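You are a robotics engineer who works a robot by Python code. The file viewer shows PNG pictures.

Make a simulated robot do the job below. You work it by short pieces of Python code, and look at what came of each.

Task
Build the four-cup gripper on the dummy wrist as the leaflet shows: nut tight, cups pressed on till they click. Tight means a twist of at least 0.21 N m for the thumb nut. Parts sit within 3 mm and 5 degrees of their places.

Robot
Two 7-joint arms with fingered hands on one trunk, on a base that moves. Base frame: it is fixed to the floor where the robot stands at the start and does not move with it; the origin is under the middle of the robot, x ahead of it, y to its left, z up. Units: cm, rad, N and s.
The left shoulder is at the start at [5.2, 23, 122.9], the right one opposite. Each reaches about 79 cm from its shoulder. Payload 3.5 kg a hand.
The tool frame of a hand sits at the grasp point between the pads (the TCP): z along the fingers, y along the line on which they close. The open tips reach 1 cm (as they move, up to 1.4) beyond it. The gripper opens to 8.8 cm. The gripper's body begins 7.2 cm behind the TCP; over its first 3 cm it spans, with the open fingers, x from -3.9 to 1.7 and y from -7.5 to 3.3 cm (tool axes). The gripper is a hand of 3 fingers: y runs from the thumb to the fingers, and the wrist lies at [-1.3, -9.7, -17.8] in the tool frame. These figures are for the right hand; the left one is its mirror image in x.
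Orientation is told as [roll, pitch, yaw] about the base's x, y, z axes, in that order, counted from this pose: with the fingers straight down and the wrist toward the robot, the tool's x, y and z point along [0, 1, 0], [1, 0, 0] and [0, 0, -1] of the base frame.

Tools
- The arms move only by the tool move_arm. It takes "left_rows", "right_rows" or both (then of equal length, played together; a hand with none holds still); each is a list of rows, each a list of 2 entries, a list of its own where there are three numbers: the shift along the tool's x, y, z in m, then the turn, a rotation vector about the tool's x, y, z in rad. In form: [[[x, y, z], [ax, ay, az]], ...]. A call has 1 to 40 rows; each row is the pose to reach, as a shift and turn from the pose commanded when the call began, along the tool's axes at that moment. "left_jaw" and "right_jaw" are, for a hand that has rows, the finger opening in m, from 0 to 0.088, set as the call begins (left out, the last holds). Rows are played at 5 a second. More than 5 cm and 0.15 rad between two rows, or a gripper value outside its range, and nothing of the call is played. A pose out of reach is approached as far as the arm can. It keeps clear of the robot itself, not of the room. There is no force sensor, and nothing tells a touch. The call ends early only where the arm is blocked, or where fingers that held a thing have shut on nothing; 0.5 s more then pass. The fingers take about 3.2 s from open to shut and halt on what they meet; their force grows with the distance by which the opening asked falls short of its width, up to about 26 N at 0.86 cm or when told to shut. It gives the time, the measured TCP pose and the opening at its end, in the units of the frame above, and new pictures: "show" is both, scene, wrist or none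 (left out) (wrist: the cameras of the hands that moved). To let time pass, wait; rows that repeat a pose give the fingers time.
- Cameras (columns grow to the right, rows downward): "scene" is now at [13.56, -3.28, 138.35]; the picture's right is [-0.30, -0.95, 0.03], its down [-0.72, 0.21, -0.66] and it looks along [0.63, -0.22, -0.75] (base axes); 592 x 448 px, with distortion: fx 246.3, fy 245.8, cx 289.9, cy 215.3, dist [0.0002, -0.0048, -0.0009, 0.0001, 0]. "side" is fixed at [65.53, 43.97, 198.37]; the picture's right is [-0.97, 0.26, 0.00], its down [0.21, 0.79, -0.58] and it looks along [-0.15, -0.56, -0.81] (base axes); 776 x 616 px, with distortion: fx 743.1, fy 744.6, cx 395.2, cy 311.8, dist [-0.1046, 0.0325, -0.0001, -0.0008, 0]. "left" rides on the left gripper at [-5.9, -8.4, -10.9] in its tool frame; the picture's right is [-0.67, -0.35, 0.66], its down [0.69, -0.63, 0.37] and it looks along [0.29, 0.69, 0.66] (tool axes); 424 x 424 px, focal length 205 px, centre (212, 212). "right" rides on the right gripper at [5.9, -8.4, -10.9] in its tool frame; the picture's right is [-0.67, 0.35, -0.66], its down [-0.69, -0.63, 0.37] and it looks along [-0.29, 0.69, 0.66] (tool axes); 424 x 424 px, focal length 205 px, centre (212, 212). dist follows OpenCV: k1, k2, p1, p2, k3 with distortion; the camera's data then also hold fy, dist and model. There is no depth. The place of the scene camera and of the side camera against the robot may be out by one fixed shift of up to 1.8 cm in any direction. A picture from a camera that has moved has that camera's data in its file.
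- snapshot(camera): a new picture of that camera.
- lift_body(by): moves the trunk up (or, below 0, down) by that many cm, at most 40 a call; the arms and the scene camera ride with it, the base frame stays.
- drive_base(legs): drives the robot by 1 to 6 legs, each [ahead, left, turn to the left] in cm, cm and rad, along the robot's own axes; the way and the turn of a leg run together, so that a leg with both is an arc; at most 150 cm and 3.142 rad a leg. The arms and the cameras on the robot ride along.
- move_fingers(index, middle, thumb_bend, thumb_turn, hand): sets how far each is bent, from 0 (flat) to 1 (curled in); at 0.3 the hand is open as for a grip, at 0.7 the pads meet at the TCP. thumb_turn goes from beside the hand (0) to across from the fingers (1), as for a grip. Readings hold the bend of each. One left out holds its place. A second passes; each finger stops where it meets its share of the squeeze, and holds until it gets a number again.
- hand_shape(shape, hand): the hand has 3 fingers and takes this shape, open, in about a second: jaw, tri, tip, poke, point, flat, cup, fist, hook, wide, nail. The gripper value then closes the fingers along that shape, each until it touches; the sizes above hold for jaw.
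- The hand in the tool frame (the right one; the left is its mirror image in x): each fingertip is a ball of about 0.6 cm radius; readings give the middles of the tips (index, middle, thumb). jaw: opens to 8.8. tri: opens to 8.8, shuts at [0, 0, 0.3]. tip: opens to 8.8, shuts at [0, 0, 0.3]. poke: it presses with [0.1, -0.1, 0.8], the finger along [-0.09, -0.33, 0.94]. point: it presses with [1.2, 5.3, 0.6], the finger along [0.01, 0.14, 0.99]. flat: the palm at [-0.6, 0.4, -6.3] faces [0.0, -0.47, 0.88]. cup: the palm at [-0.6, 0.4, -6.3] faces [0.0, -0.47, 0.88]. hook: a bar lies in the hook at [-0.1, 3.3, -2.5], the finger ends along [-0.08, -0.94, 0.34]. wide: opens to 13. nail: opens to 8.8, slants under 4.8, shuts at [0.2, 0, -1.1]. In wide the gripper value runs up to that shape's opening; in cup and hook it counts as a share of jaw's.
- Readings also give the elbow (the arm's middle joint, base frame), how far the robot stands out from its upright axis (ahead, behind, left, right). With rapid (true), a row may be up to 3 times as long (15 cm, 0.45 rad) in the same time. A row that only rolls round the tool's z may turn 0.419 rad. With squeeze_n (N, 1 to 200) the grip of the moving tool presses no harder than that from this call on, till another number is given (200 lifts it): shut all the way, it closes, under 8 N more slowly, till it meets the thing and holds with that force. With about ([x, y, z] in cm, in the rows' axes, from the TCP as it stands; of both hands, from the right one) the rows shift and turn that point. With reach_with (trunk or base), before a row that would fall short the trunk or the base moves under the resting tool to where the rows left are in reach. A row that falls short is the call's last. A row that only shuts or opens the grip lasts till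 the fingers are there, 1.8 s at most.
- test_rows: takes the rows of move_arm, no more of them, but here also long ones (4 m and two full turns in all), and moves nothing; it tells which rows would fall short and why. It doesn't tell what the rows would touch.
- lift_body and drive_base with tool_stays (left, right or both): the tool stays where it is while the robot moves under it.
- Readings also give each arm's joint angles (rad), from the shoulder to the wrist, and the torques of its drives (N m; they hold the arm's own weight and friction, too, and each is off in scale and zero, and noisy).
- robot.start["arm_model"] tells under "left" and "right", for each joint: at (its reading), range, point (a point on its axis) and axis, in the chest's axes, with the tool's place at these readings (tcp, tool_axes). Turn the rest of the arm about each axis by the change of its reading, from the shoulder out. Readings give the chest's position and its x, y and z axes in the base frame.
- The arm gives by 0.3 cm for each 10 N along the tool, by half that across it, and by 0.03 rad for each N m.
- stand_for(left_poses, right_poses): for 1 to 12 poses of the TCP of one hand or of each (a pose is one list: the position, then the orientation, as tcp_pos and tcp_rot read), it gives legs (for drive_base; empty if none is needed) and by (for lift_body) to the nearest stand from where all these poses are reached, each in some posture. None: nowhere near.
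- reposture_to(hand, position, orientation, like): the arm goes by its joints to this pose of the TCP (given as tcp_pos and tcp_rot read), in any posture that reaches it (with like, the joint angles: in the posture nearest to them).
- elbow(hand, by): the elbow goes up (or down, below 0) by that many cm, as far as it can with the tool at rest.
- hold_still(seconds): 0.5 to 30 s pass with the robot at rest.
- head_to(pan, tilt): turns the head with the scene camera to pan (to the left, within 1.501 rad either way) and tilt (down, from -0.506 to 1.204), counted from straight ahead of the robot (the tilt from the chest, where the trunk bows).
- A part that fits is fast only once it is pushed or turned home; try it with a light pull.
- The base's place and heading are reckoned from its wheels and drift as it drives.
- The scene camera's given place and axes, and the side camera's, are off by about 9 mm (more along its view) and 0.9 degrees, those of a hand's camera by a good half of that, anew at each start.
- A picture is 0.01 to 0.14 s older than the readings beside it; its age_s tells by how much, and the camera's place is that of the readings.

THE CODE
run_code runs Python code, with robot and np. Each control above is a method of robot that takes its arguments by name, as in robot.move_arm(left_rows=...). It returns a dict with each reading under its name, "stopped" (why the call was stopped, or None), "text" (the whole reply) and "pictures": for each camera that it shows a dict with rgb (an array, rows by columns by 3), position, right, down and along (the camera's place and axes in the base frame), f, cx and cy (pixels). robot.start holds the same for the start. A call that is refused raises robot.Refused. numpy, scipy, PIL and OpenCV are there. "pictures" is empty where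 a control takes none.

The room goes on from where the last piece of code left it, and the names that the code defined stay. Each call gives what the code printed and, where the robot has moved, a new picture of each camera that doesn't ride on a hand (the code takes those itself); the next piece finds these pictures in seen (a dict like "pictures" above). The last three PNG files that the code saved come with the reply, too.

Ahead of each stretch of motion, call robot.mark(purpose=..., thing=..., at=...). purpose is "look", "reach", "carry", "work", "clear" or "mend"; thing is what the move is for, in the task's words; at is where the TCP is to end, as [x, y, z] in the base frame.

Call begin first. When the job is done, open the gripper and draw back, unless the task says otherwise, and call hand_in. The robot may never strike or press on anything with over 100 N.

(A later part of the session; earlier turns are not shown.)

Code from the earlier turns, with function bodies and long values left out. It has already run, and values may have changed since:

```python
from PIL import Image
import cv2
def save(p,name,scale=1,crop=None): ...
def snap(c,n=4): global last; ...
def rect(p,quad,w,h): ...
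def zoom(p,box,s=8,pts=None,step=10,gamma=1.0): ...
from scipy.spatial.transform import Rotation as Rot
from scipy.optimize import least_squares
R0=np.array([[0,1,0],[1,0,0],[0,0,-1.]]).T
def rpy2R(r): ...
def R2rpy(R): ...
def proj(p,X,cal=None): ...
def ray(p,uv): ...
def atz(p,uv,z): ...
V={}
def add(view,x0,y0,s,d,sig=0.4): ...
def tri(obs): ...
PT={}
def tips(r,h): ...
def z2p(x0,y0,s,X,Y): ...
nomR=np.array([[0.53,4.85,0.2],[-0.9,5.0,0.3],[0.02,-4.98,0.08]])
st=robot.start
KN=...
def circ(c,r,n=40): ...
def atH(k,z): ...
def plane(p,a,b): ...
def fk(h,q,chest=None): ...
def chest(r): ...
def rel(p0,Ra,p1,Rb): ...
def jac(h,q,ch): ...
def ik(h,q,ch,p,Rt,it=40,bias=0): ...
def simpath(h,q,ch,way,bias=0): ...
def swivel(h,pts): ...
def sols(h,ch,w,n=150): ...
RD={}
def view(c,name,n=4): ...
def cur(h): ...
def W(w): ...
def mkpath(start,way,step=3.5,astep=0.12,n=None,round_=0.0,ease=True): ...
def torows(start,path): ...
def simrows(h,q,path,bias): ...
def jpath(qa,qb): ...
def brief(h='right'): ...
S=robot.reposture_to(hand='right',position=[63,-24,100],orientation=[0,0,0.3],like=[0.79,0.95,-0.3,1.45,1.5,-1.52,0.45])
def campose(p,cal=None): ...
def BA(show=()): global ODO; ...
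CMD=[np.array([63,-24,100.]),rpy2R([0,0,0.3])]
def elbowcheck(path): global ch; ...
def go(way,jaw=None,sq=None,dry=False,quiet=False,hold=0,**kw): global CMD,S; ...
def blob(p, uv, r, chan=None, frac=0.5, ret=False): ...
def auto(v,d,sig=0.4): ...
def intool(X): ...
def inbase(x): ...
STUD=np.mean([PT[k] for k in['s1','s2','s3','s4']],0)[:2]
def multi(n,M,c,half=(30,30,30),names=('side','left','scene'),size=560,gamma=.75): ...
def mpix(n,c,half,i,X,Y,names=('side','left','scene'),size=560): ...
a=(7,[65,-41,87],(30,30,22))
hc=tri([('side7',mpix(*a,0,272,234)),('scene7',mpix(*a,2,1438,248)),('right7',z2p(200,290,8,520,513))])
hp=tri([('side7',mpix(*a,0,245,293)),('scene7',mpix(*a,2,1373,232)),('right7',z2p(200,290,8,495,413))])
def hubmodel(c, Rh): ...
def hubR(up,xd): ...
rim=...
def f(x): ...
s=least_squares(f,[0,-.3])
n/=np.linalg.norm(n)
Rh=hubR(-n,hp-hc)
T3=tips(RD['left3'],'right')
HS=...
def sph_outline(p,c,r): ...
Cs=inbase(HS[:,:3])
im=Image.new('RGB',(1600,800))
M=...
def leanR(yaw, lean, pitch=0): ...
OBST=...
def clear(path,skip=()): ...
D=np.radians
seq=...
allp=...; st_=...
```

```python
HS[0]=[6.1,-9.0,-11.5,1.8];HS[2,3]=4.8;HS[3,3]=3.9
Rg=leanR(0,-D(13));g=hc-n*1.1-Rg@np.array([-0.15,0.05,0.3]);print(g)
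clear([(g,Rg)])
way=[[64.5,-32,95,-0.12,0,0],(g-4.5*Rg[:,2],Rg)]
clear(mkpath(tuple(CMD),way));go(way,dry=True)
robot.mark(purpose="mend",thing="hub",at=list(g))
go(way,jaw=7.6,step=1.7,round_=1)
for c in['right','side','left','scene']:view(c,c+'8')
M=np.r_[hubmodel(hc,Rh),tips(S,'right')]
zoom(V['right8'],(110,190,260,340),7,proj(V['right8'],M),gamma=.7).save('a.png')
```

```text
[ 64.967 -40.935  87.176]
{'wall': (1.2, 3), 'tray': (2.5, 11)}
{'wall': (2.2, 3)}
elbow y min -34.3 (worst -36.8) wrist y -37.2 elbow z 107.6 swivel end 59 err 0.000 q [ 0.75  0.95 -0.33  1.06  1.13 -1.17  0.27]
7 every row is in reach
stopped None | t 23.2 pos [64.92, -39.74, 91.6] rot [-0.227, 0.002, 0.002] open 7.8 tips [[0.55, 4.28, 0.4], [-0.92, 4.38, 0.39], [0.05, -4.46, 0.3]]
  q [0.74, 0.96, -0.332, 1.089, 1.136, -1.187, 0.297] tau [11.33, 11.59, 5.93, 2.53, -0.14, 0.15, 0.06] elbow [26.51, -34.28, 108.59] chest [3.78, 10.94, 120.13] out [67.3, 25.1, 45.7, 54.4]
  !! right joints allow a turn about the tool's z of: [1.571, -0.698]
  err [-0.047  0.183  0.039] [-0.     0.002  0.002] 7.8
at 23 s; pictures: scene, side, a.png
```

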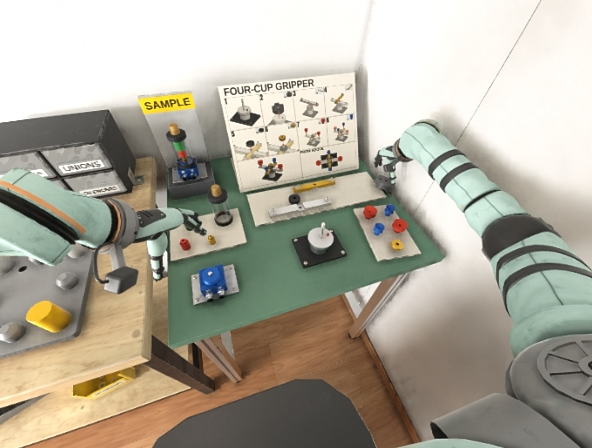

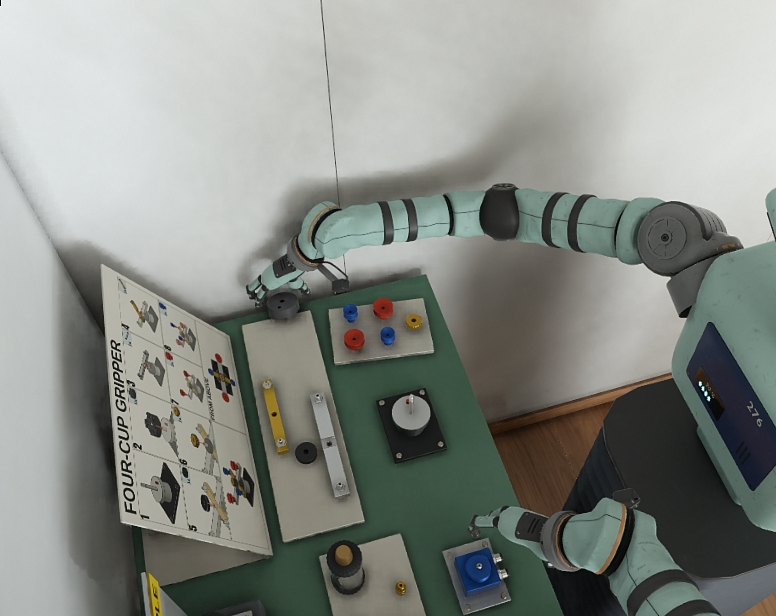

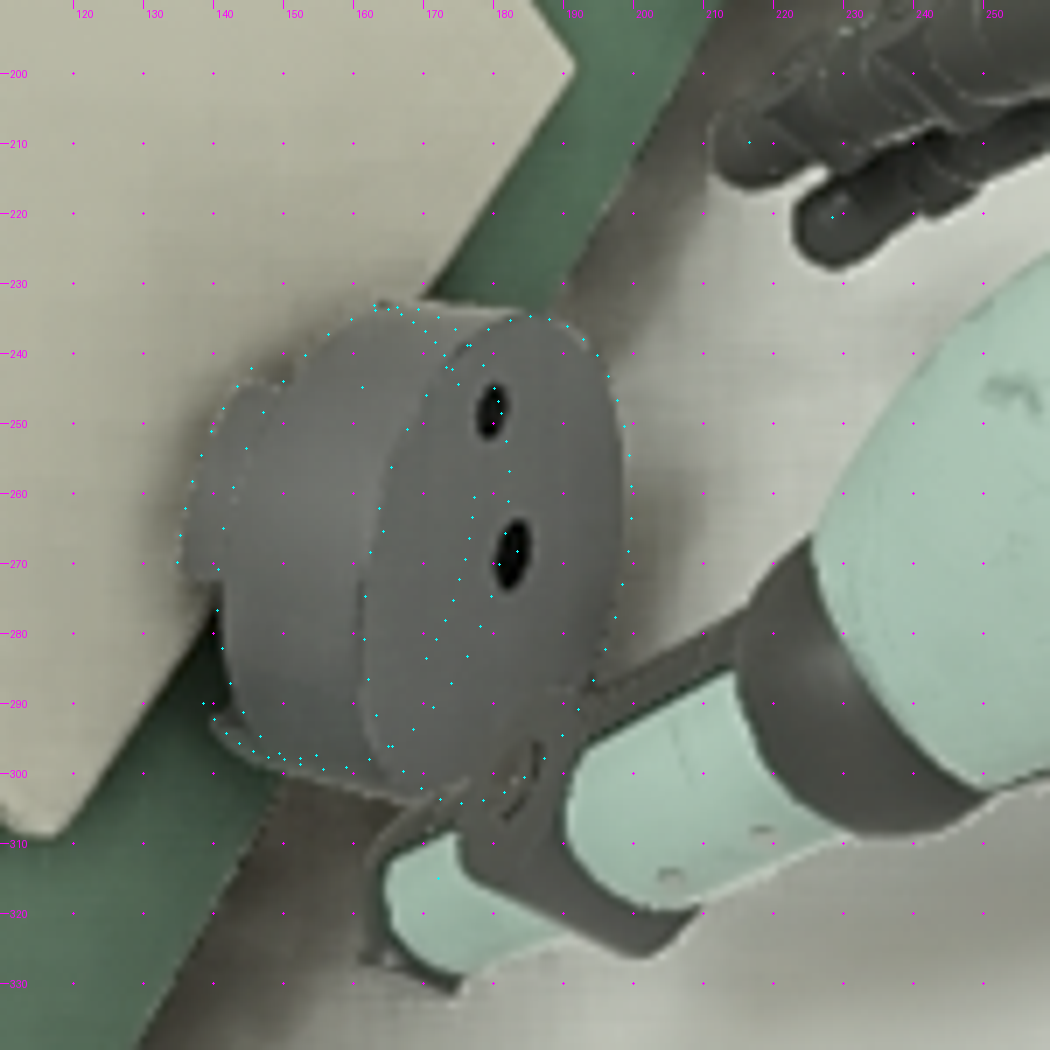

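```python
Rg=leanR(-0.06,-D(15));g=hc+[-0.03,0.02,-0.03]-n*1.1-Rg@np.array([-0.15,0.02,0.3]);print(g)
clear([(g,Rg)])
robot.mark(purpose="mend",thing="hub",at=list(g))
go([(g+[0.12,-0.1,0.03],Rg)],step=1.2)
print('in tool',intool(hc-n*1.1))
```

```text
[ 64.981 -40.905  87.139]
{'wall': (1.2, 10), 'tray': (2.4, 11)}
stopped None | t 25.2 pos [64.97, -40.98, 87.06] rot [-0.256, 0.001, -0.055] open 7.8 tips [[0.55, 4.28, 0.4], [-0.92, 4.38, 0.39], [0.05, -4.46, 0.3]]
  q [0.733, 0.901, -0.365, 0.972, 1.011, -1.061, 0.291] tau [11.48, 11.27, 5.32, 2.79, -0.19, 0.18, -0.01] elbow [27.0, -33.14, 106.99] chest [3.78, 10.94, 120.13] out [67.3, 25.1, 45.7, 54.4]
  !! right joints allow a turn about the tool's z of: [1.396, -0.524]
  err [-0.131  0.025 -0.109] [0.006 0.001 0.005] 7.8 
in tool [-0.124  0.057  0.179]
at 25 s; pictures: scene, side
```

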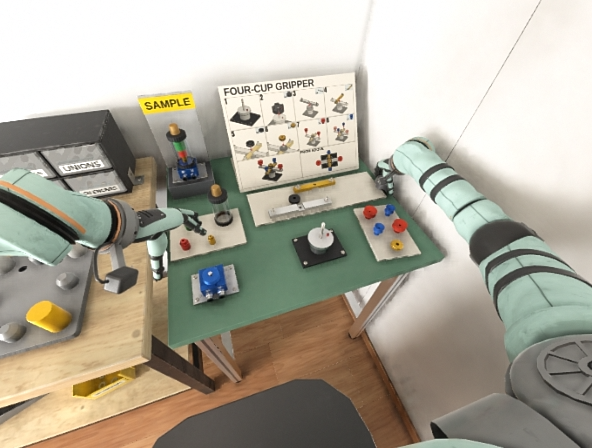

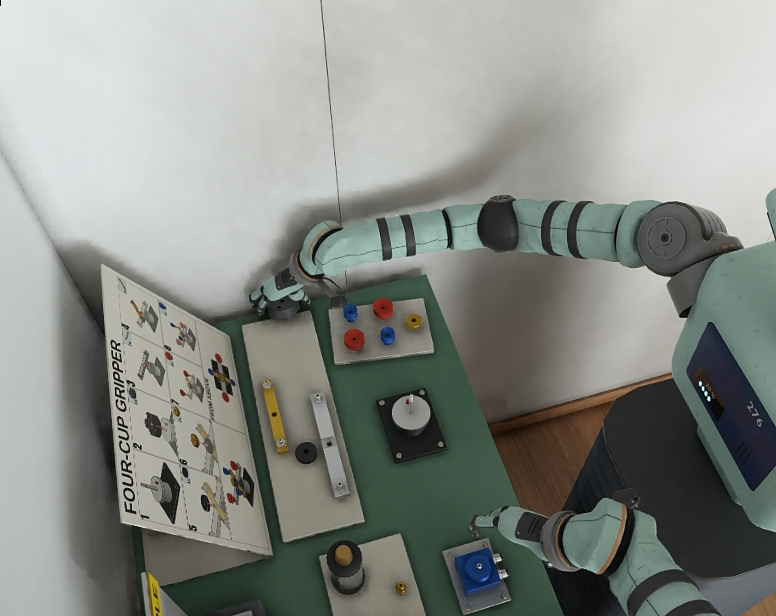

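```python
go([tuple(CMD)],jaw=4.6,sq=7)
for c in['right','side','left','scene']:view(c,c+'9',3)
def tipsinhub(hc,Rh):
    T=(tips(S,'right')-hc)@Rh;print('tips: r',np.hypot(T[:,0],T[:,1]),'az',np.degrees(np.arctan2(T[:,1],T[:,0])),'h',T[:,2],'bend',S['right_bend'])
tipsinhub(hc,Rh)
M=np.r_[hubmodel(hc,Rh),tips(S,'right')]
zoom(V['right9'],(130,180,280,330),7,proj(V['right9'],M),gamma=.7).save('a.png')
multi(9,M,[65,-41,88],(35,35,25)).save('b.png')
```

```text
stopped None | t 26.5 pos [64.96, -40.99, 87.05] rot [-0.256, 0.001, -0.055] open 5.46 tips [[0.51, 3.12, 0.39], [-0.95, 3.11, 0.4], [-0.03, -3.53, 0.3]]
  q [0.733, 0.901, -0.365, 0.972, 1.011, -1.061, 0.291] tau [12.02, 11.02, 5.25, 2.64, -0.22, 0.27, 0.02] elbow [26.74, -33.29, 107.43] chest [3.78, 10.93, 120.13] out [66.8, 25.1, 45.7, 54.4]
  !! right joints allow a turn about the tool's z of: [1.396, -0.524]
  err [-0.141  0.015 -0.119] [0.006 0.001 0.005] 5.46 
tips: r [3.093 3.151 3.592] az [  58.631   81.872 -113.397] h [1.547 0.808 1.335] bend [0.47, 0.47, 0.43, 0.99]
at 26 s; pictures: scene, side, a.png, b.png
```

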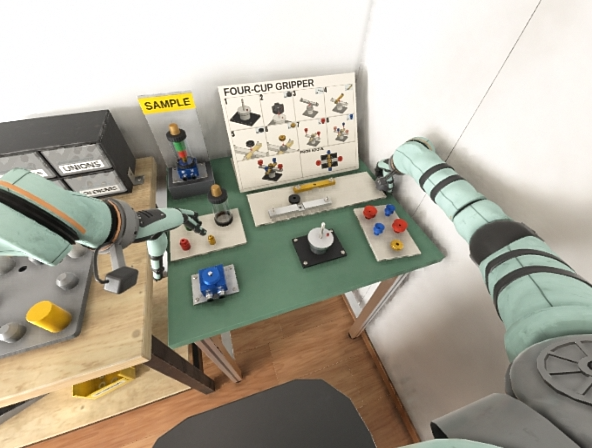

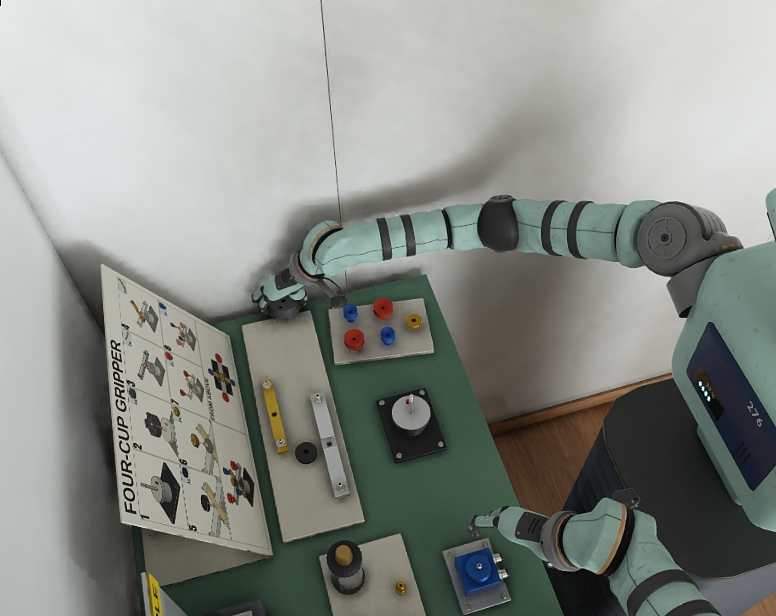

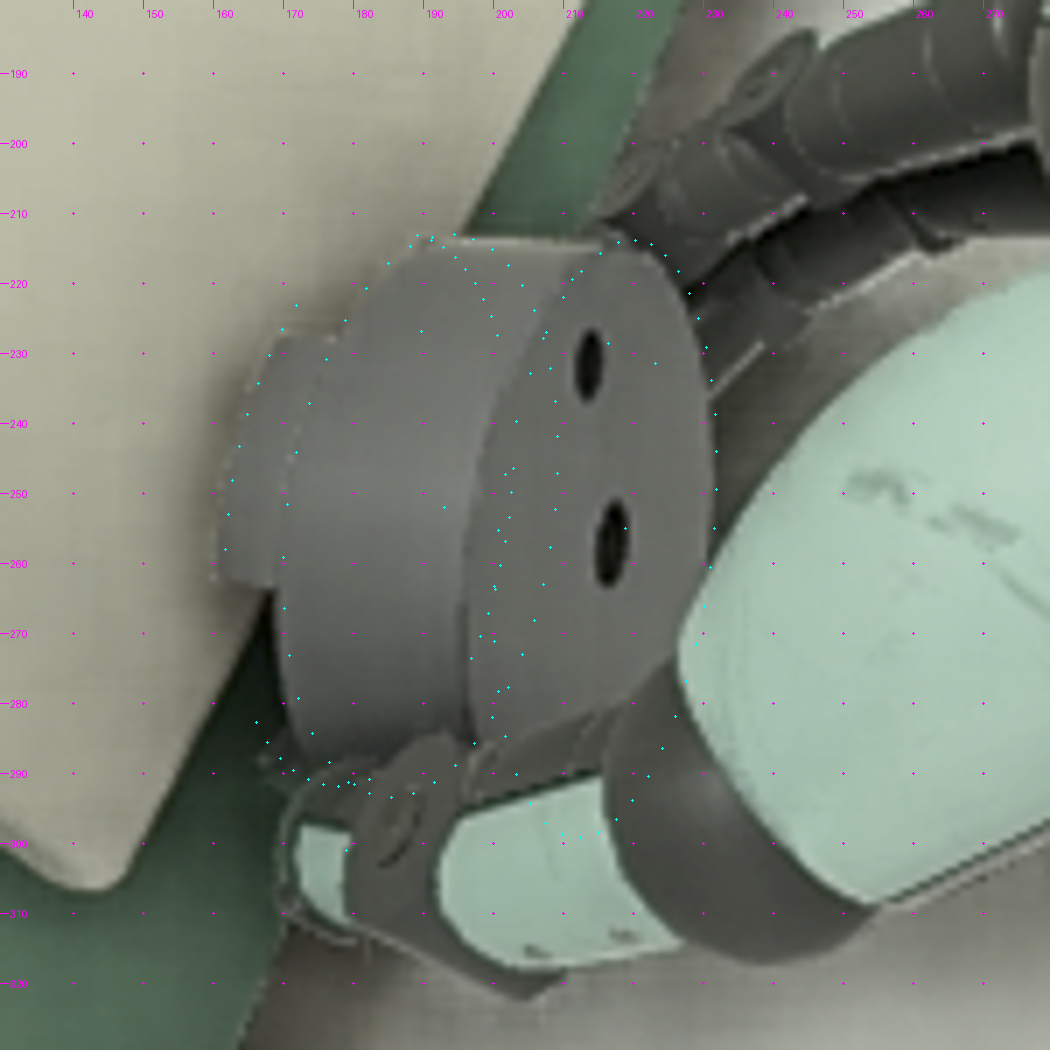

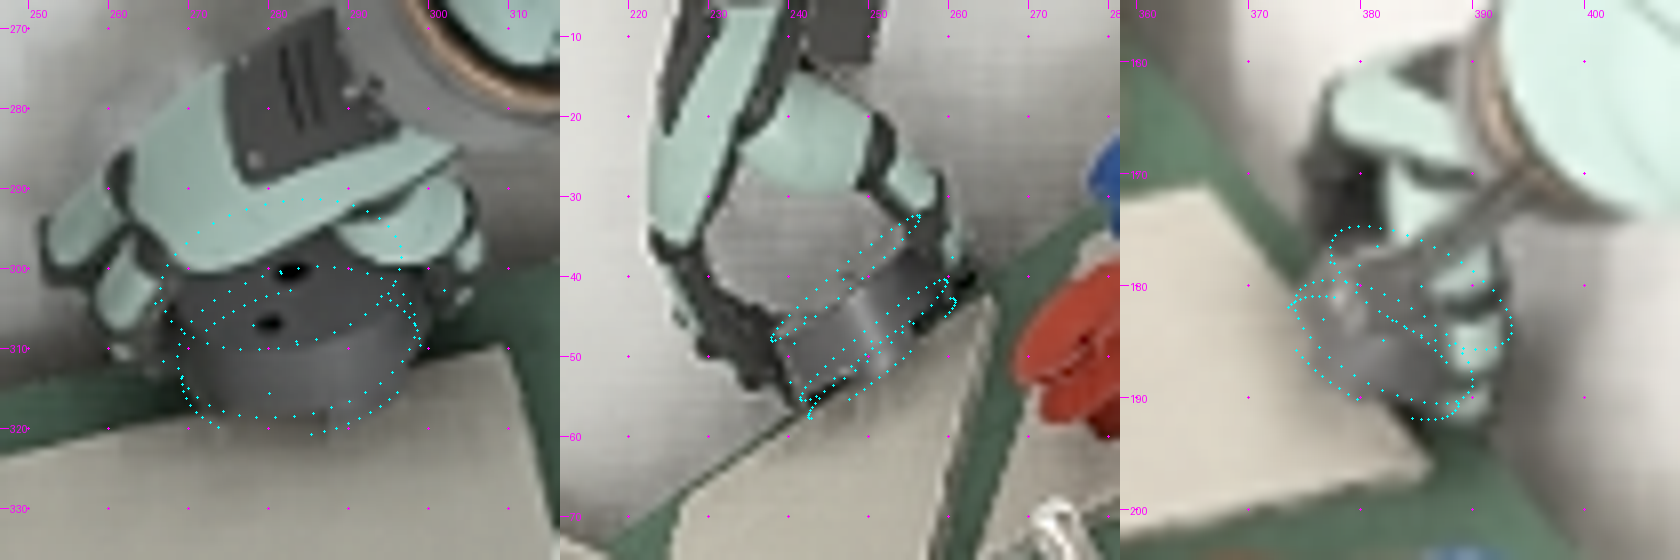

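```python
hc=hc+[-0.27,0,0]
p,R=cur('right');hT=(hc-p)@R;RhT=R.T@Rh
robot.mark(purpose="mend",thing="hub",at=list(CMD[0]+[0,0.5,1.0]))
go([(CMD[0]+[0,0.5,1.0],CMD[1])],n=5)
for c in['right','side','left','scene']:view(c,c+'10',3)
def showhub(n):
    p,R=cur('right');M=np.r_[hubmodel(p+R@hT,R@RhT),tips(S,'right')];tipsinhub(p+R@hT,R@RhT)
    zoom(V['right%d'%n],(130,180,280,330),6,proj(V['right%d'%n],M),gamma=.7).save('a.png')
    multi(n,M,p,(35,35,25)).save('b.png')
showhub(10)
```

```text
stopped None | t 27.9 pos [65.12, -40.63, 88.23] rot [-0.256, 0.001, -0.055] open 5.43 tips [[0.51, 3.12, 0.39], [-0.95, 3.11, 0.4], [-0.03, -3.53, 0.3]]
  q [0.735, 0.909, -0.36, 1.009, 1.016, -1.101, 0.325] tau [12.47, 10.56, 5.23, 2.38, -0.21, 0.2, -0.01] elbow [26.72, -33.45, 107.28] chest [3.77, 10.93, 120.13] out [66.9, 25.1, 45.7, 53.9]
  !! right joints allow a turn about the tool's z of: [1.396, -0.698]
  err [ 0.019 -0.125  0.061] [0.006 0.001 0.005] 5.43 
tips: r [3.362 3.408 3.322] az [  59.018   80.439 -113.142] h [1.545 0.806 1.333] bend [0.47, 0.47, 0.43, 0.99]
at 28 s; pictures: scene, side, a.png, b.png
```

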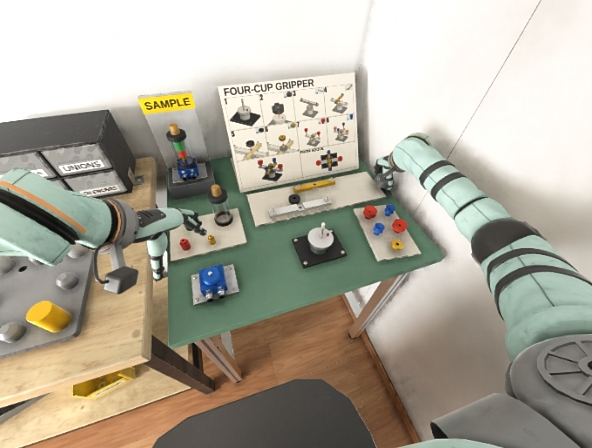

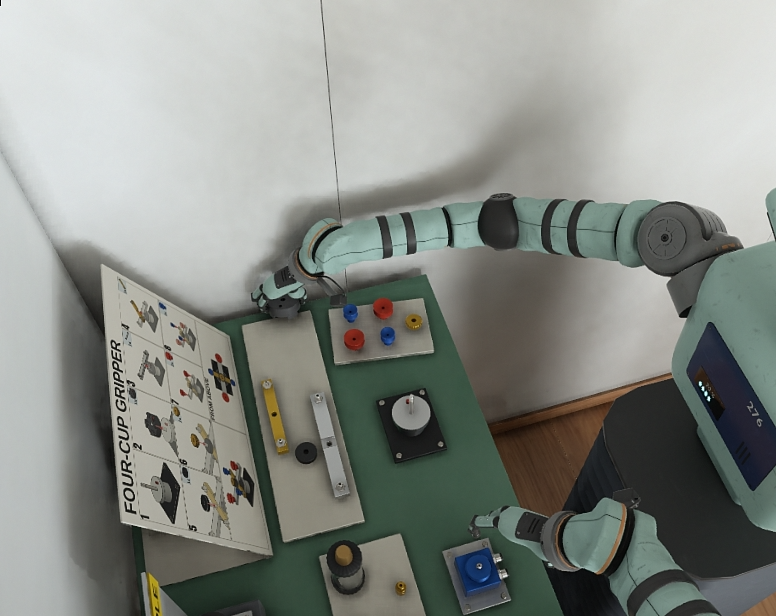

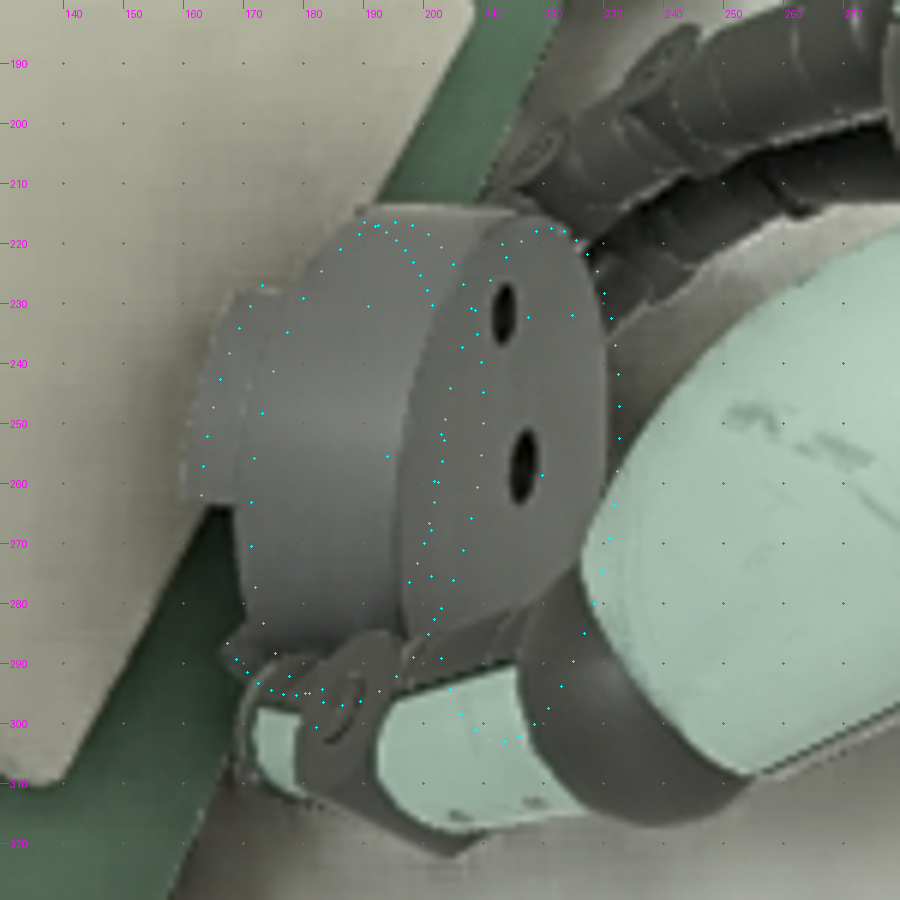

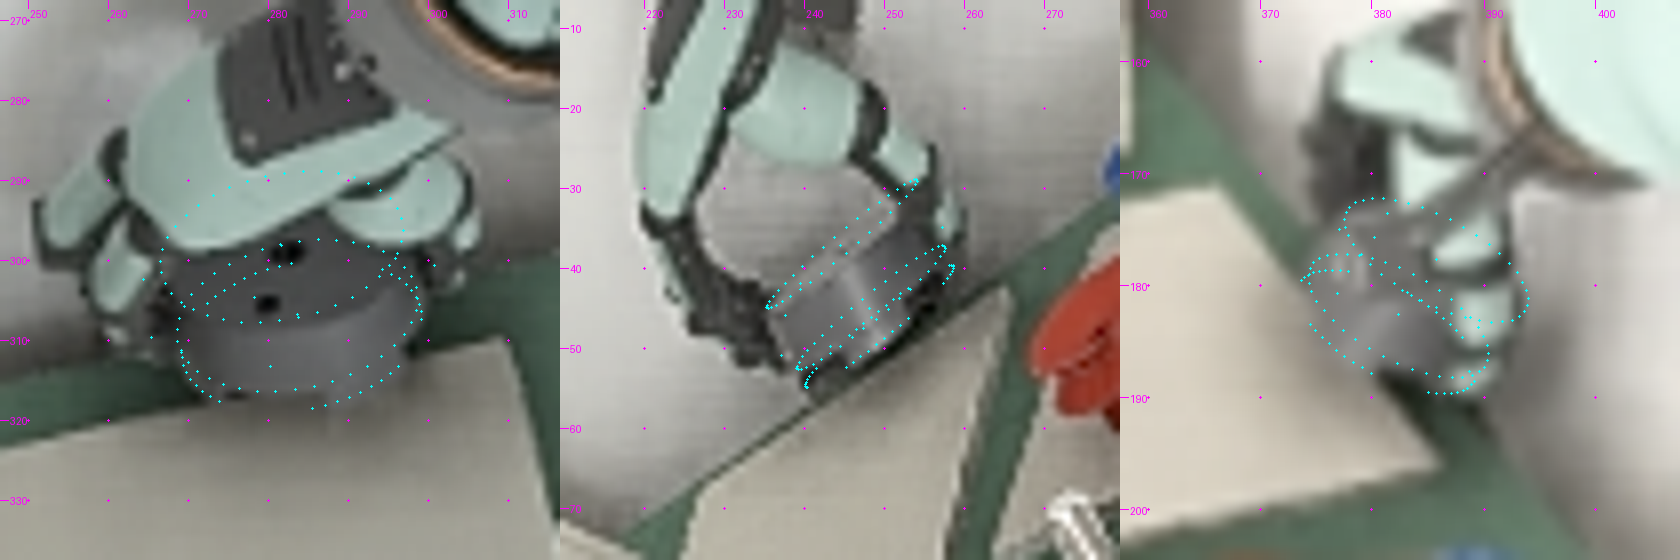

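```python
def fitcyl(c0,R0_,pts,circs,prior=(1,0.3)):
    # pts: (view,uv,model point); circs: (view,uv,radius,height)
    a=np.linspace(0,2*np.pi,720)
    def pose(x): return c0+x[:3],Rot.from_rotvec(x[3:]).as_matrix()@R0_
    def f(x):
        c,R=pose(x);r=[x[:3]/prior[0]*.5,x[3:]/prior[1]*.5]
        for v,uv,m in pts: r.append(proj(V[v],c+R@np.array(m))-uv)
        for v,uv,rad,h in circs:
            q=proj(V[v],c+np.c_[rad*np.cos(a),rad*np.sin(a),0*a+h]@R.T);i=np.linalg.norm(q[:-1]-uv,axis=1).argmin();t=q[i+1]-q[i];t/=np.linalg.norm(t);d=uv-q[i];r.append([t[0]*d[1]-t[1]*d[0]])
        return np.concatenate(r)
    s=least_squares(f,np.zeros(6),diff_step=None);print('res',np.round(s.fun[6:],1));return pose(s.x)
p,R=cur('right');zz=lambda X,Y:z2p(130,180,6,X,Y);a=(10,p,(35,35,25))
hc,Rh=fitcyl(p+R@hT,R@RhT,[('right10',zz(524,466),[0,0,0]),('right10',zz(504,314),[1.8,0,0]),('side10',mpix(*a,0,266,304),[1.8,0,0]),('side10',mpix(*a,0,287,252),[0,0,0])],
 [('right10',zz(*q),2.8,0) for q in[(520,213),(585,265),(607,400),(603,500),(412,400),(394,500),(398,610),(450,275)]]+[('right10',zz(*q),2.8,2.6) for q in[(188,430),(210,340)]]+[('right10',zz(*q),2.8,2.0) for q in[(236,560),(310,245)]]+[('left10',mpix(*a,1,*q),2.8,0) for q in[(800,272),(860,228)]])
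hT=(hc-p)@R;RhT=R.T@Rh;print(hc,Rh[:,2],hT,RhT[:,2]);tipsinhub(hc,Rh)
ZT=85.76
def hubpose(xy,lean,yaw,gap,pitch=0):
    R=leanR(yaw,lean,pitch);M=hubmodel(R@hT,R@RhT);mid=R@(hT+RhT[:,2]*1.0)
    return np.array([xy[0]-mid[0],xy[1]-mid[1],ZT+gap-M[:,2].min()]),R
u=RhT[:,2];lf=np.arctan2(u[2],u[0]);print('final lean',np.degrees(lf),leanR(-.55,lf)@u)
way=[hubpose((64.9,-39),-D(16),-0.08,0.9),hubpose((64.9,-33),-D(10),-0.2,0.7)]+[hubpose((65,-33+5*min(1,t*1.5)),-D(10)+t*(lf+D(10)),-0.2-0.35*t,0.7) for t in(.25,.5,.75,1)]
pth=mkpath(tuple(CMD),way,step=1.3,astep=0.08,round_=1);clear(pth);go(way,dry=True,step=1.3,astep=0.08);print(way[-1][0])
```

```text
res [-0.2 -0.7 -0.2  0.5 -0.9  0.5 -0.7  0.7 -0.6  0.   0.7  0.3  0.3 -0.5 -0.8 -0.8  0.8  0.5  1.  -0.2 -0.2  0.5]
[ 64.989 -40.915  88.959] [ 0.018  0.245 -0.969] [-0.467 -0.116 -0.631] [0.483 0.006 0.876]
tips: r [3.248 3.351 3.421] az [  62.742   85.101 -111.968] h [1.384 0.688 1.008] bend [0.47, 0.47, 0.43, 0.99]
final lean 61.13766336657662 [ 0.527  0.85  -0.   ]
{'wall': (2.3, 10), 'tray': (2.8, 10), 'R1': (2.1, 6), 'R2': (3.2, 2), 'B2': (2.0, 3)}
elbow y min -33.2 (worst -37.9) wrist y -37.0 elbow z 98.0 swivel end 36 err 0.000 q [ 0.41  0.62  0.13  1.18  1.57 -0.78  0.54]
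28 every row is in reach
[ 64.978 -28.246  89.361]
at 28 s; pictures: scene, side
```

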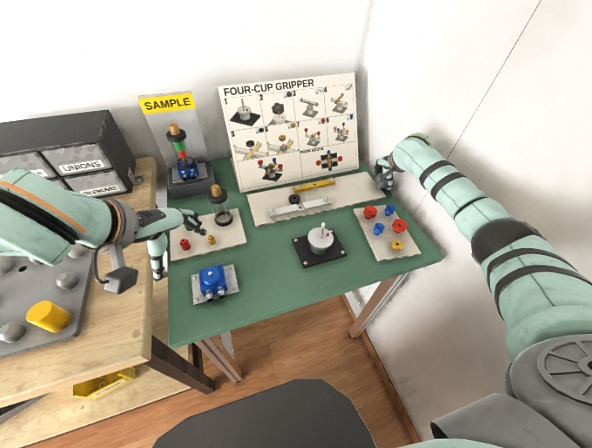

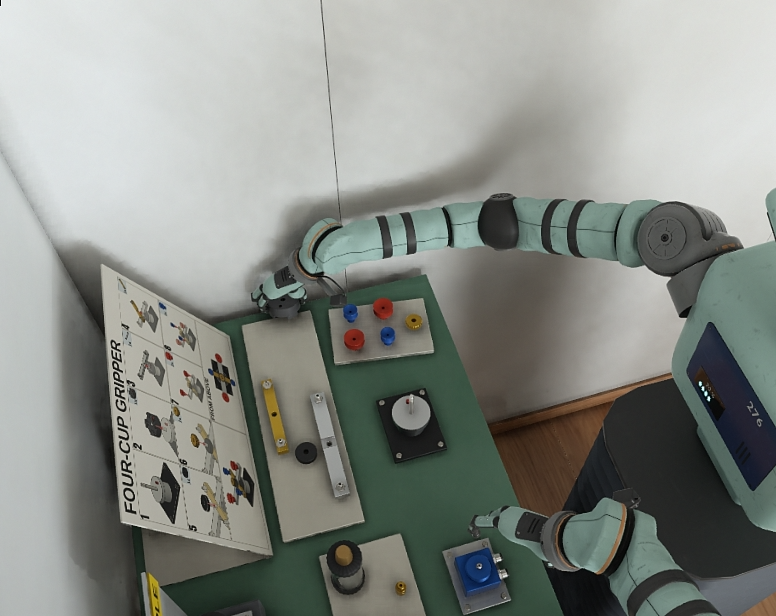

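```python
way=[hubpose((64.9,-39),-D(16),-0.08,0.9),hubpose((64.9,-33),-D(10),-0.2,0.7)]+[hubpose((65,-33+5.3*min(1,t*1.5)),-D(10)+t*(lf+D(10)),-0.2-0.35*t,0.7-0.15*t,0.12*t) for t in(.25,.5,.75,1)]
pth=mkpath(tuple(CMD),way,step=1.3,astep=0.08,round_=1);clear(pth);elbowcheck(pth)
robot.mark(purpose="mend",thing="hub",at=list(way[-1][0]-[0,0,.5]))
go(way,step=1.3,astep=0.08,round_=1)
for c in['right','side','left','scene']:view(c,c+'11',3)
showhub(11)
p,R=cur('right');print('axis',R@RhT[:,2],'gap',hubmodel(p+R@hT,R@RhT)[:,2].min()-ZT)
```

```text
{'wall': (2.3, 10), 'tray': (2.1, 10), 'R1': (2.5, 6), 'B2': (2.5, 3)}
elbow y min -33.2 (worst -37.6) wrist y -37.2 elbow z 98.6 swivel end 36 err 0.000 q [ 0.44  0.64  0.12  1.15  1.55 -0.88  0.7 ]
stopped None | t 33.7 pos [64.92, -28.04, 89.18] rot [1.066, 0.12, -0.55] open 5.46 tips [[0.51, 3.12, 0.39], [-0.95, 3.11, 0.4], [0.0, -3.45, 0.27]]
  q [0.429, 0.641, 0.126, 1.178, 1.545, -0.887, 0.719] tau [10.06, 9.77, 4.46, 4.42, 0.22, 0.48, -0.02] elbow [20.84, -29.97, 98.63] chest [3.74, 10.95, 120.13] out [64.8, 25.1, 45.7, 54.5]
  !! right joints allow a turn about the tool's z of: [1.571, -0.873]
  err [-0.068 -0.087 -0.021] [-0.001  0.001  0.   ] 5.46 
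tips: r [3.248 3.351 3.34 ] az [  62.742   85.101 -111.296] h [1.384 0.688 0.997] bend [0.47, 0.47, 0.44, 0.99]
axis [ 0.527  0.85  -0.002] gap 0.5279845536167045
at 34 s; pictures: scene, side, a.png, b.png
```

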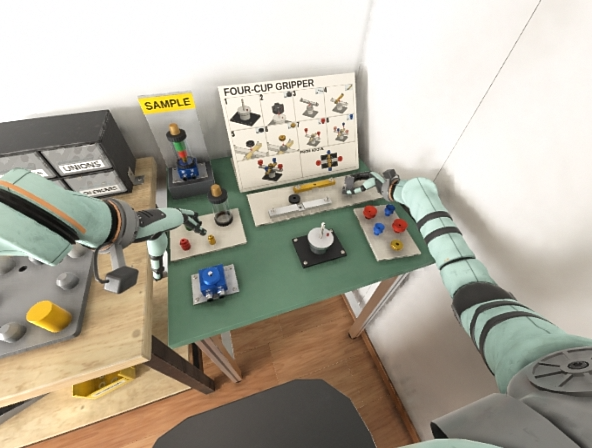

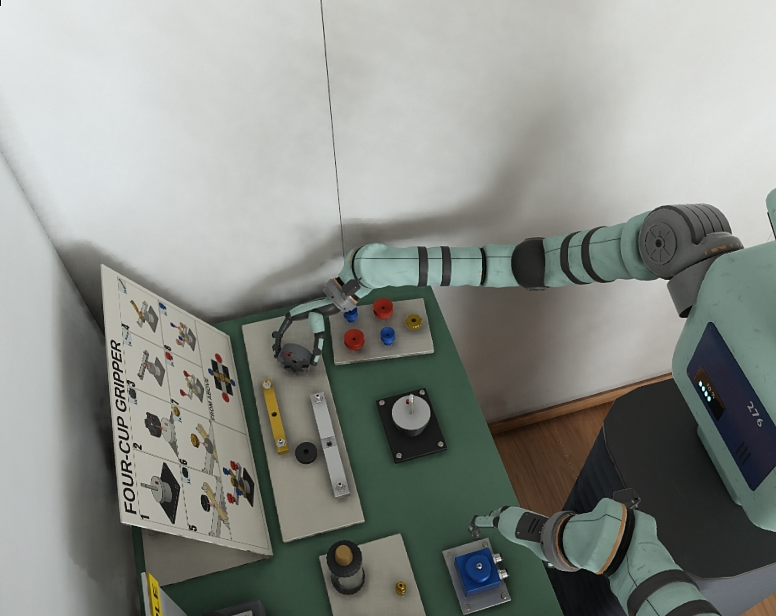

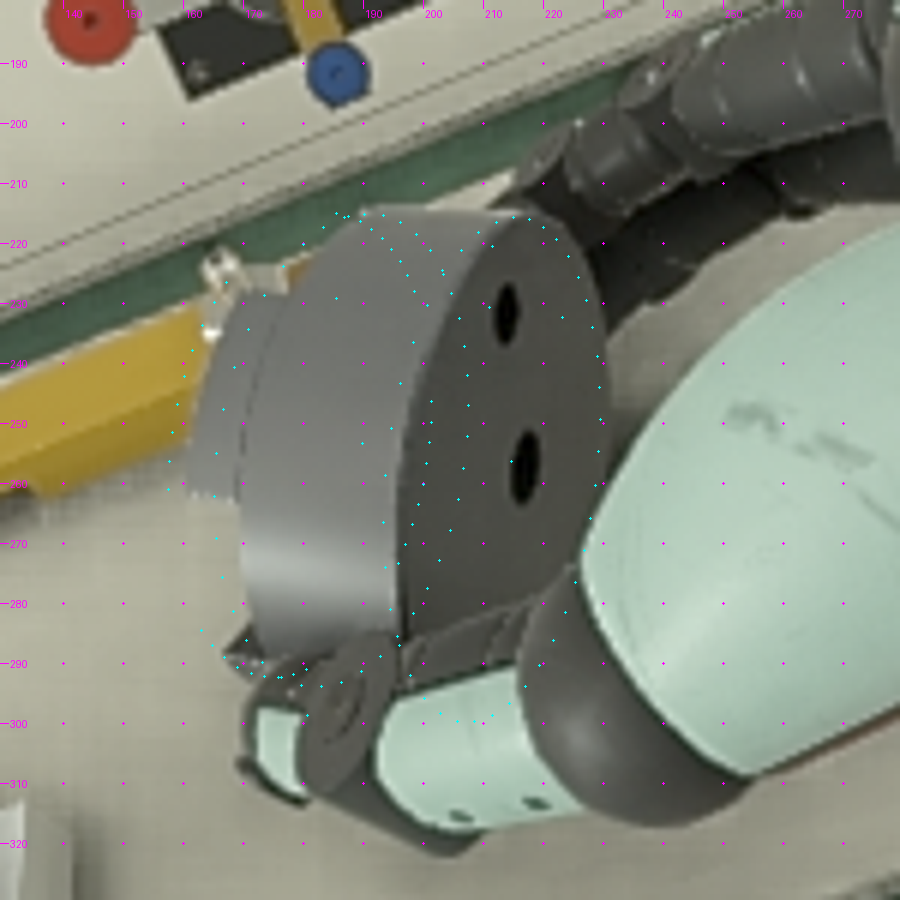

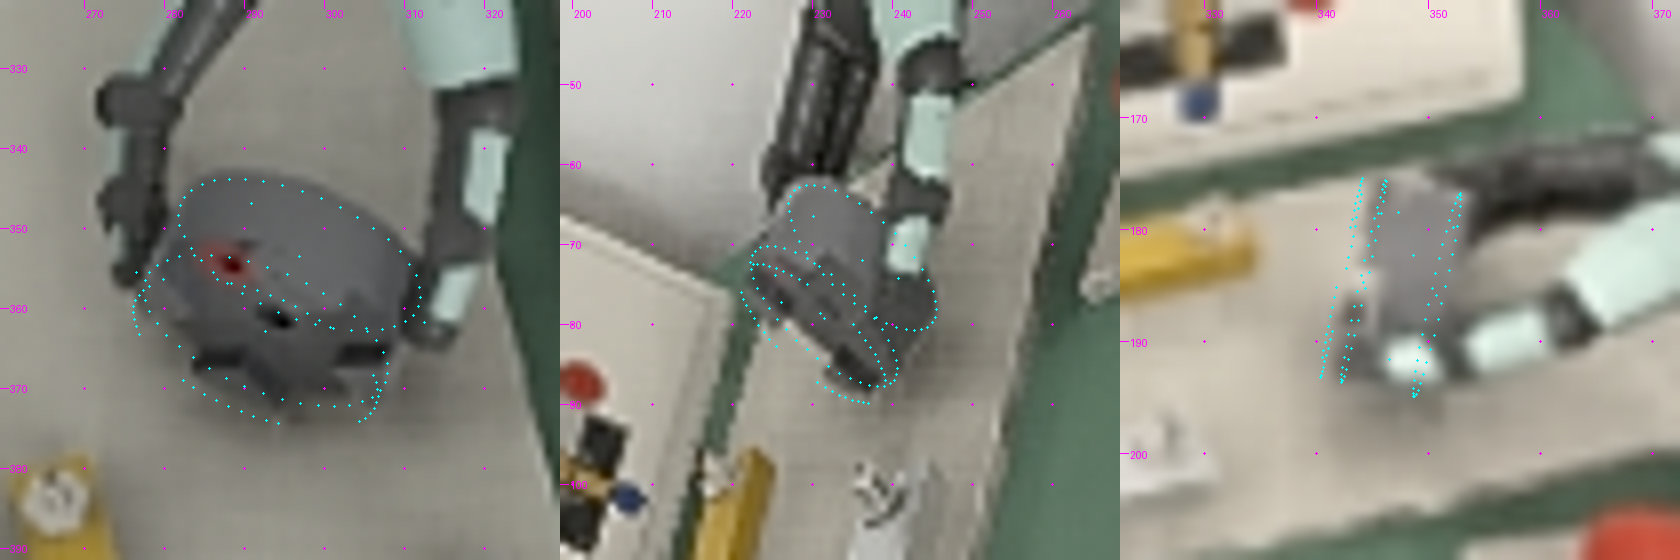

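```python
def rawcam(p):
    campose(p);return np.array(p['position'],float),p['_R']
C,Rc=rawcam(V['right0']);p0=np.array(st['right_tcp_pos']);Ra=rpy2R(st['right_tcp_rot'])
MC=(C-p0)@Ra;MR=Ra.T@Rc;print(MC,MR.T)
def tcpv(v):
    C,Rc=rawcam(V[v] if isinstance(v,str) else v);R=Rc@MR.T;return C-R@MC,R
for k in range(1,12):
    v='right%d'%k;p,R=tcpv(v);r=RD[v]
    print(k,p-r['right_tcp_pos'],Rot.from_matrix(R@rpy2R(r['right_tcp_rot']).T).as_rotvec())
for i in range(3):
    q=robot.snapshot(camera='right')['pictures']['right'];print(q['position'],q['along'],q['age_s'])
```

```text
[  5.768  -8.405 -10.862] [[-0.669  0.348 -0.656]
 [-0.686 -0.629  0.366]
 [-0.285  0.695  0.66 ]]
1 [ 0.002 -0.012  0.067] [-0.001 -0.    -0.002]
2 [-0.031 -0.014 -0.057] [ 0.001 -0.001 -0.003]
3 [-0.122  0.018  0.035] [-0.003 -0.    -0.003]
4 [-0.026 -0.052  0.157] [-0.001 -0.    -0.002]
5 [0.001 0.094 0.031] [0.002 0.001 0.001]
6 [-0.054  0.1    0.056] [ 0.001  0.001 -0.002]
7 [-0.054  0.1    0.056] [ 0.001  0.001 -0.002]
8 [-0.053 -0.07  -0.021] [ 0.003  0.002 -0.003]
9 [ 0.038 -0.146 -0.002] [-0.001  0.002 -0.002]
10 [-0.096  0.089 -0.002] [-0.001  0.003 -0.002]
11 [-0.162 -0.071  0.138] [-0.002 -0.001  0.001]
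[ 55.18 -30.11 100.55] [ 0.761  0.049 -0.647] 0.04
[ 55.18 -30.11 100.55] [ 0.761  0.049 -0.647] 0.04
[ 55.18 -30.11 100.55] [ 0.761  0.049 -0.647] 0.04
at 34 s; pictures: none, as the robot has not moved
```

```python
RD['right0']=st
def remount():
    global MC,MR
    a=[];b=[];seen_=set()
    for v in V:
        if V[v]['cam']=='right':
            r=RD[v];C,Rc=V[v].get('raw') or rawcam(V[v])
            if tuple(C) in seen_: continue
            seen_.add(tuple(C));Ra=rpy2R(r['right_tcp_rot']);a.append((C-r['right_tcp_pos'])@Ra);b.append(Ra.T@Rc)
    MC=np.clip(np.mean(a,0),[5.85,-8.45,-10.95],[5.95,-8.35,-10.85]);MR=Rot.from_matrix(b).mean().as_matrix();print(np.mean(a,0),np.std(a,0),len(a))
def fuse(v):
    p=V[v];r=RD[v]
    if 'raw' not in p: p['raw']=rawcam(p)
    C,Rc=p['raw'];R=Rot.from_matrix([Rc@MR.T,rpy2R(r['right_tcp_rot'])]).mean().as_matrix()
    t=(C-R@MC+np.array(r['right_tcp_pos']))/2
    p['tcp']=(t,R);p['position']=t+R@MC;p['_R']=R@MR
remount()
for v in list(V):
    if V[v]['cam']=='right': fuse(v)
def regis(p,ref,pts,h=7):
    # image shift of static patches against a reference view
    out=[]
    g=lambda q:cv2.cvtColor(q['rgb'],cv2.COLOR_RGB2GRAY)
    a,b=g(ref),g(p);b=np.clip((b-b.mean())*1.0+a.mean(),0,255).astype(np.uint8)
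    q,ok,er=cv2.calcOpticalFlowPyrLK(a,b,np.float32(pts).reshape(-1,1,2),None,winSize=(2*h+1,2*h+1),maxLevel=0)
    return q[:,0]-np.float32(pts)
STAT={'left':[(315,127),(274,139),(319,80),(277,232),(316,234),(232,189),(353,35),(248,203),(277,253)],'scene':[(305,262),(295,239),(342,252),(255,226),(247,194),(377,261),(246,241),(260,162)]}
def view(c,name,n=3):
    p=snap(c,n);p['cam']=c;V[name]=p;RD[name]=S
    if c=='right': fuse(name);S['fused']=p['tcp']
    if c in STAT:
        ref=V[c+'3'];d=np.median(regis(p,ref,STAT[c]),0)
        p['position']=ref['position'];p['_R']=ref['_R'];p['dv']=ref['dv'];p['cx']=ref['cx']+d[0];p['cy']=ref['cy']+d[1];p['shift']=d
    return p
def views(n,k=3):
    for c in['right','side','left','scene']:view(c,c+str(n),k)
def cur(h):
    if h=='right' and 'fused' in S: return S['fused']
    return np.array(S[h+'_tcp_pos'],float),rpy2R(S[h+'_tcp_rot'])
KN[:]=[k for k in KN if k[0]!='right0']
t0_,R0_=V['right0']['tcp'];TR=t0_+nomR@R0_.T
KN+= [('right0',TR[0],z2p(140,150,6,488,338),1.2),('right0',TR[1],z2p(140,150,6,550,404),1.2),('right0',TR[2],z2p(140,150,6,174,1062),6)]
KN[2]=(KN[2][0],KN[2][1],KN[2][2],6)
auto('right7',dict(wa=8,yh=6,sA=4));
add('right8',110,190,7,dict(t1a=(577,66)),0.6)
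add('right7',60,130,4,dict(t2a=(342,873)),0.8)
add('right5',120,150,5,dict(yA=(382,38)),0.6)
BA(['t1a','sh','yh','wa','s1','s2','s3','s4','pin','tip'])
views(11);print(V['left11']['shift'],V['scene11']['shift'])
p,R=cur('right');a=(11,np.array(S['right_tcp_pos']),(35,35,25))
hc,Rh=fitcyl(p+R@hT,R@RhT,[('right11',zz(525,467),[0,0,0]),('right11',zz(507,314),[1.8,0,0]),('side11',blob(V['side11'],(288.5,354.5),3),[1.85,0,2]),('side11',(294.3,361),[0,0,2])],
 [('right11',zz(*q),2.8,0) for q in[(522,211),(587,265),(610,400),(606,500),(412,400),(396,500),(400,610),(452,275)]]+[('right11',zz(*q),2.8,2.6) for q in[(196,430),(218,340)]]+[('right11',zz(*q),2.8,2.0) for q in[(240,560),(318,245),(248,400)]])
hT=(hc-p)@R;RhT=R.T@Rh;print(hc,Rh[:,2],hT,RhT[:,2]);ZT=PT['t1a'][2];print('gap',hubmodel(hc,Rh)[:,2].min()-ZT)
showhub(11)
```

```text
[  5.793  -8.428 -10.912] [0.069 0.053 0.061] 11
wa [-0.204 -0.044] hole radius 0.398
yh [-0.643 -0.156] hole radius 0.392
sA [-0.263 -0.183] hole radius 0.185
scene [ 1.453  0.058 -0.958 -0.003 -0.008 -0.005] [0.234 0.238 0.165 0.003 0.003 0.002]
side [ 0.109 -0.692  1.237  0.002 -0.006  0.001] [0.36  0.349 0.232 0.003 0.003 0.002]
left [-0.012  0.419  0.636 -0.004 -0.006  0.012] [0.074 0.069 0.121 0.002 0.003 0.002]
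right [ 0.106 -0.345  0.369 -0.01   0.004  0.005] [0.077 0.075 0.12  0.002 0.002 0.002]
odo [-0.022 -0.042 -0.   ] cost 43.24509002452335 447
pin [ 48.619 -14.12   90.233] [0.093 0.082 0.115] [0.1, 0.2, 0.1, 0.1, 0.1, 0.1]
s1 [ 52.275 -17.207  86.074] [0.1   0.085 0.112] [0.2, 0.3, 0.1, 0.2]
s2 [ 45.067 -17.406  86.073] [0.094 0.091 0.111] [0.2, 0.1, 0.1, 0.2, 0.1, 0.1]
s3 [44.793 -7.214 86.074] [0.089 0.082 0.11 ] [0.2, 0.1, 0.2, 0.1, 0.1, 0.1]
s4 [51.997 -7.025 86.081] [0.093 0.079 0.111] [0.1, 0.2, 0.1, 0.2, 0.1]
sh [ 62.539 -11.845  86.496] [0.101 0.071 0.125] [0.4, 0.2, 0.1, 0.4, 0.4, 0.3, 0.2]
t1a [ 73.245 -39.6    85.749] [0.146 0.105 0.118] [0.2, 0.2, 0.1, 0.1, 0.3, 0.3, 0.4]
tip [ 48.553 -12.228  95.273] [0.115 0.106 0.151] [0.3, 1.2, 0.3, 0.7, 0.9, 0.3]
wa [ 66.489 -11.245  86.806] [0.103 0.067 0.123] [0.1, 0.4, 0.1, 0.2, 0.2, 0.3, 0.1, 0.1]
yh [ 70.355 -19.181  87.096] [0.111 0.069 0.117] [0.4, 0.4, 0.4, 0.2, 0.3, 0.2, 0.1, 0.3, 0.2]
[-0.039  0.003] [-0.103 -0.072]
res [ 0.5 -0.7 -0.2  0.6 -1.   1.1 -0.9  0.9 -0.9  0.2  0.9  0.7 -0.3 -1.  -1.4 -0.9  1.5  1.2  1.   0.3  1.3]
[ 64.275 -28.804  89.123] [ 0.523  0.852 -0.011] [-0.526 -0.099 -0.76 ] [0.474 0.002 0.88 ]
gap 0.5479637313303698
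tips: r [3.278 3.384 3.31 ] az [  63.358   85.616 -111.263] h [1.579 0.896 1.219] bend [0.47, 0.47, 0.44, 0.99]
at 34 s; pictures: a.png, b.png
```

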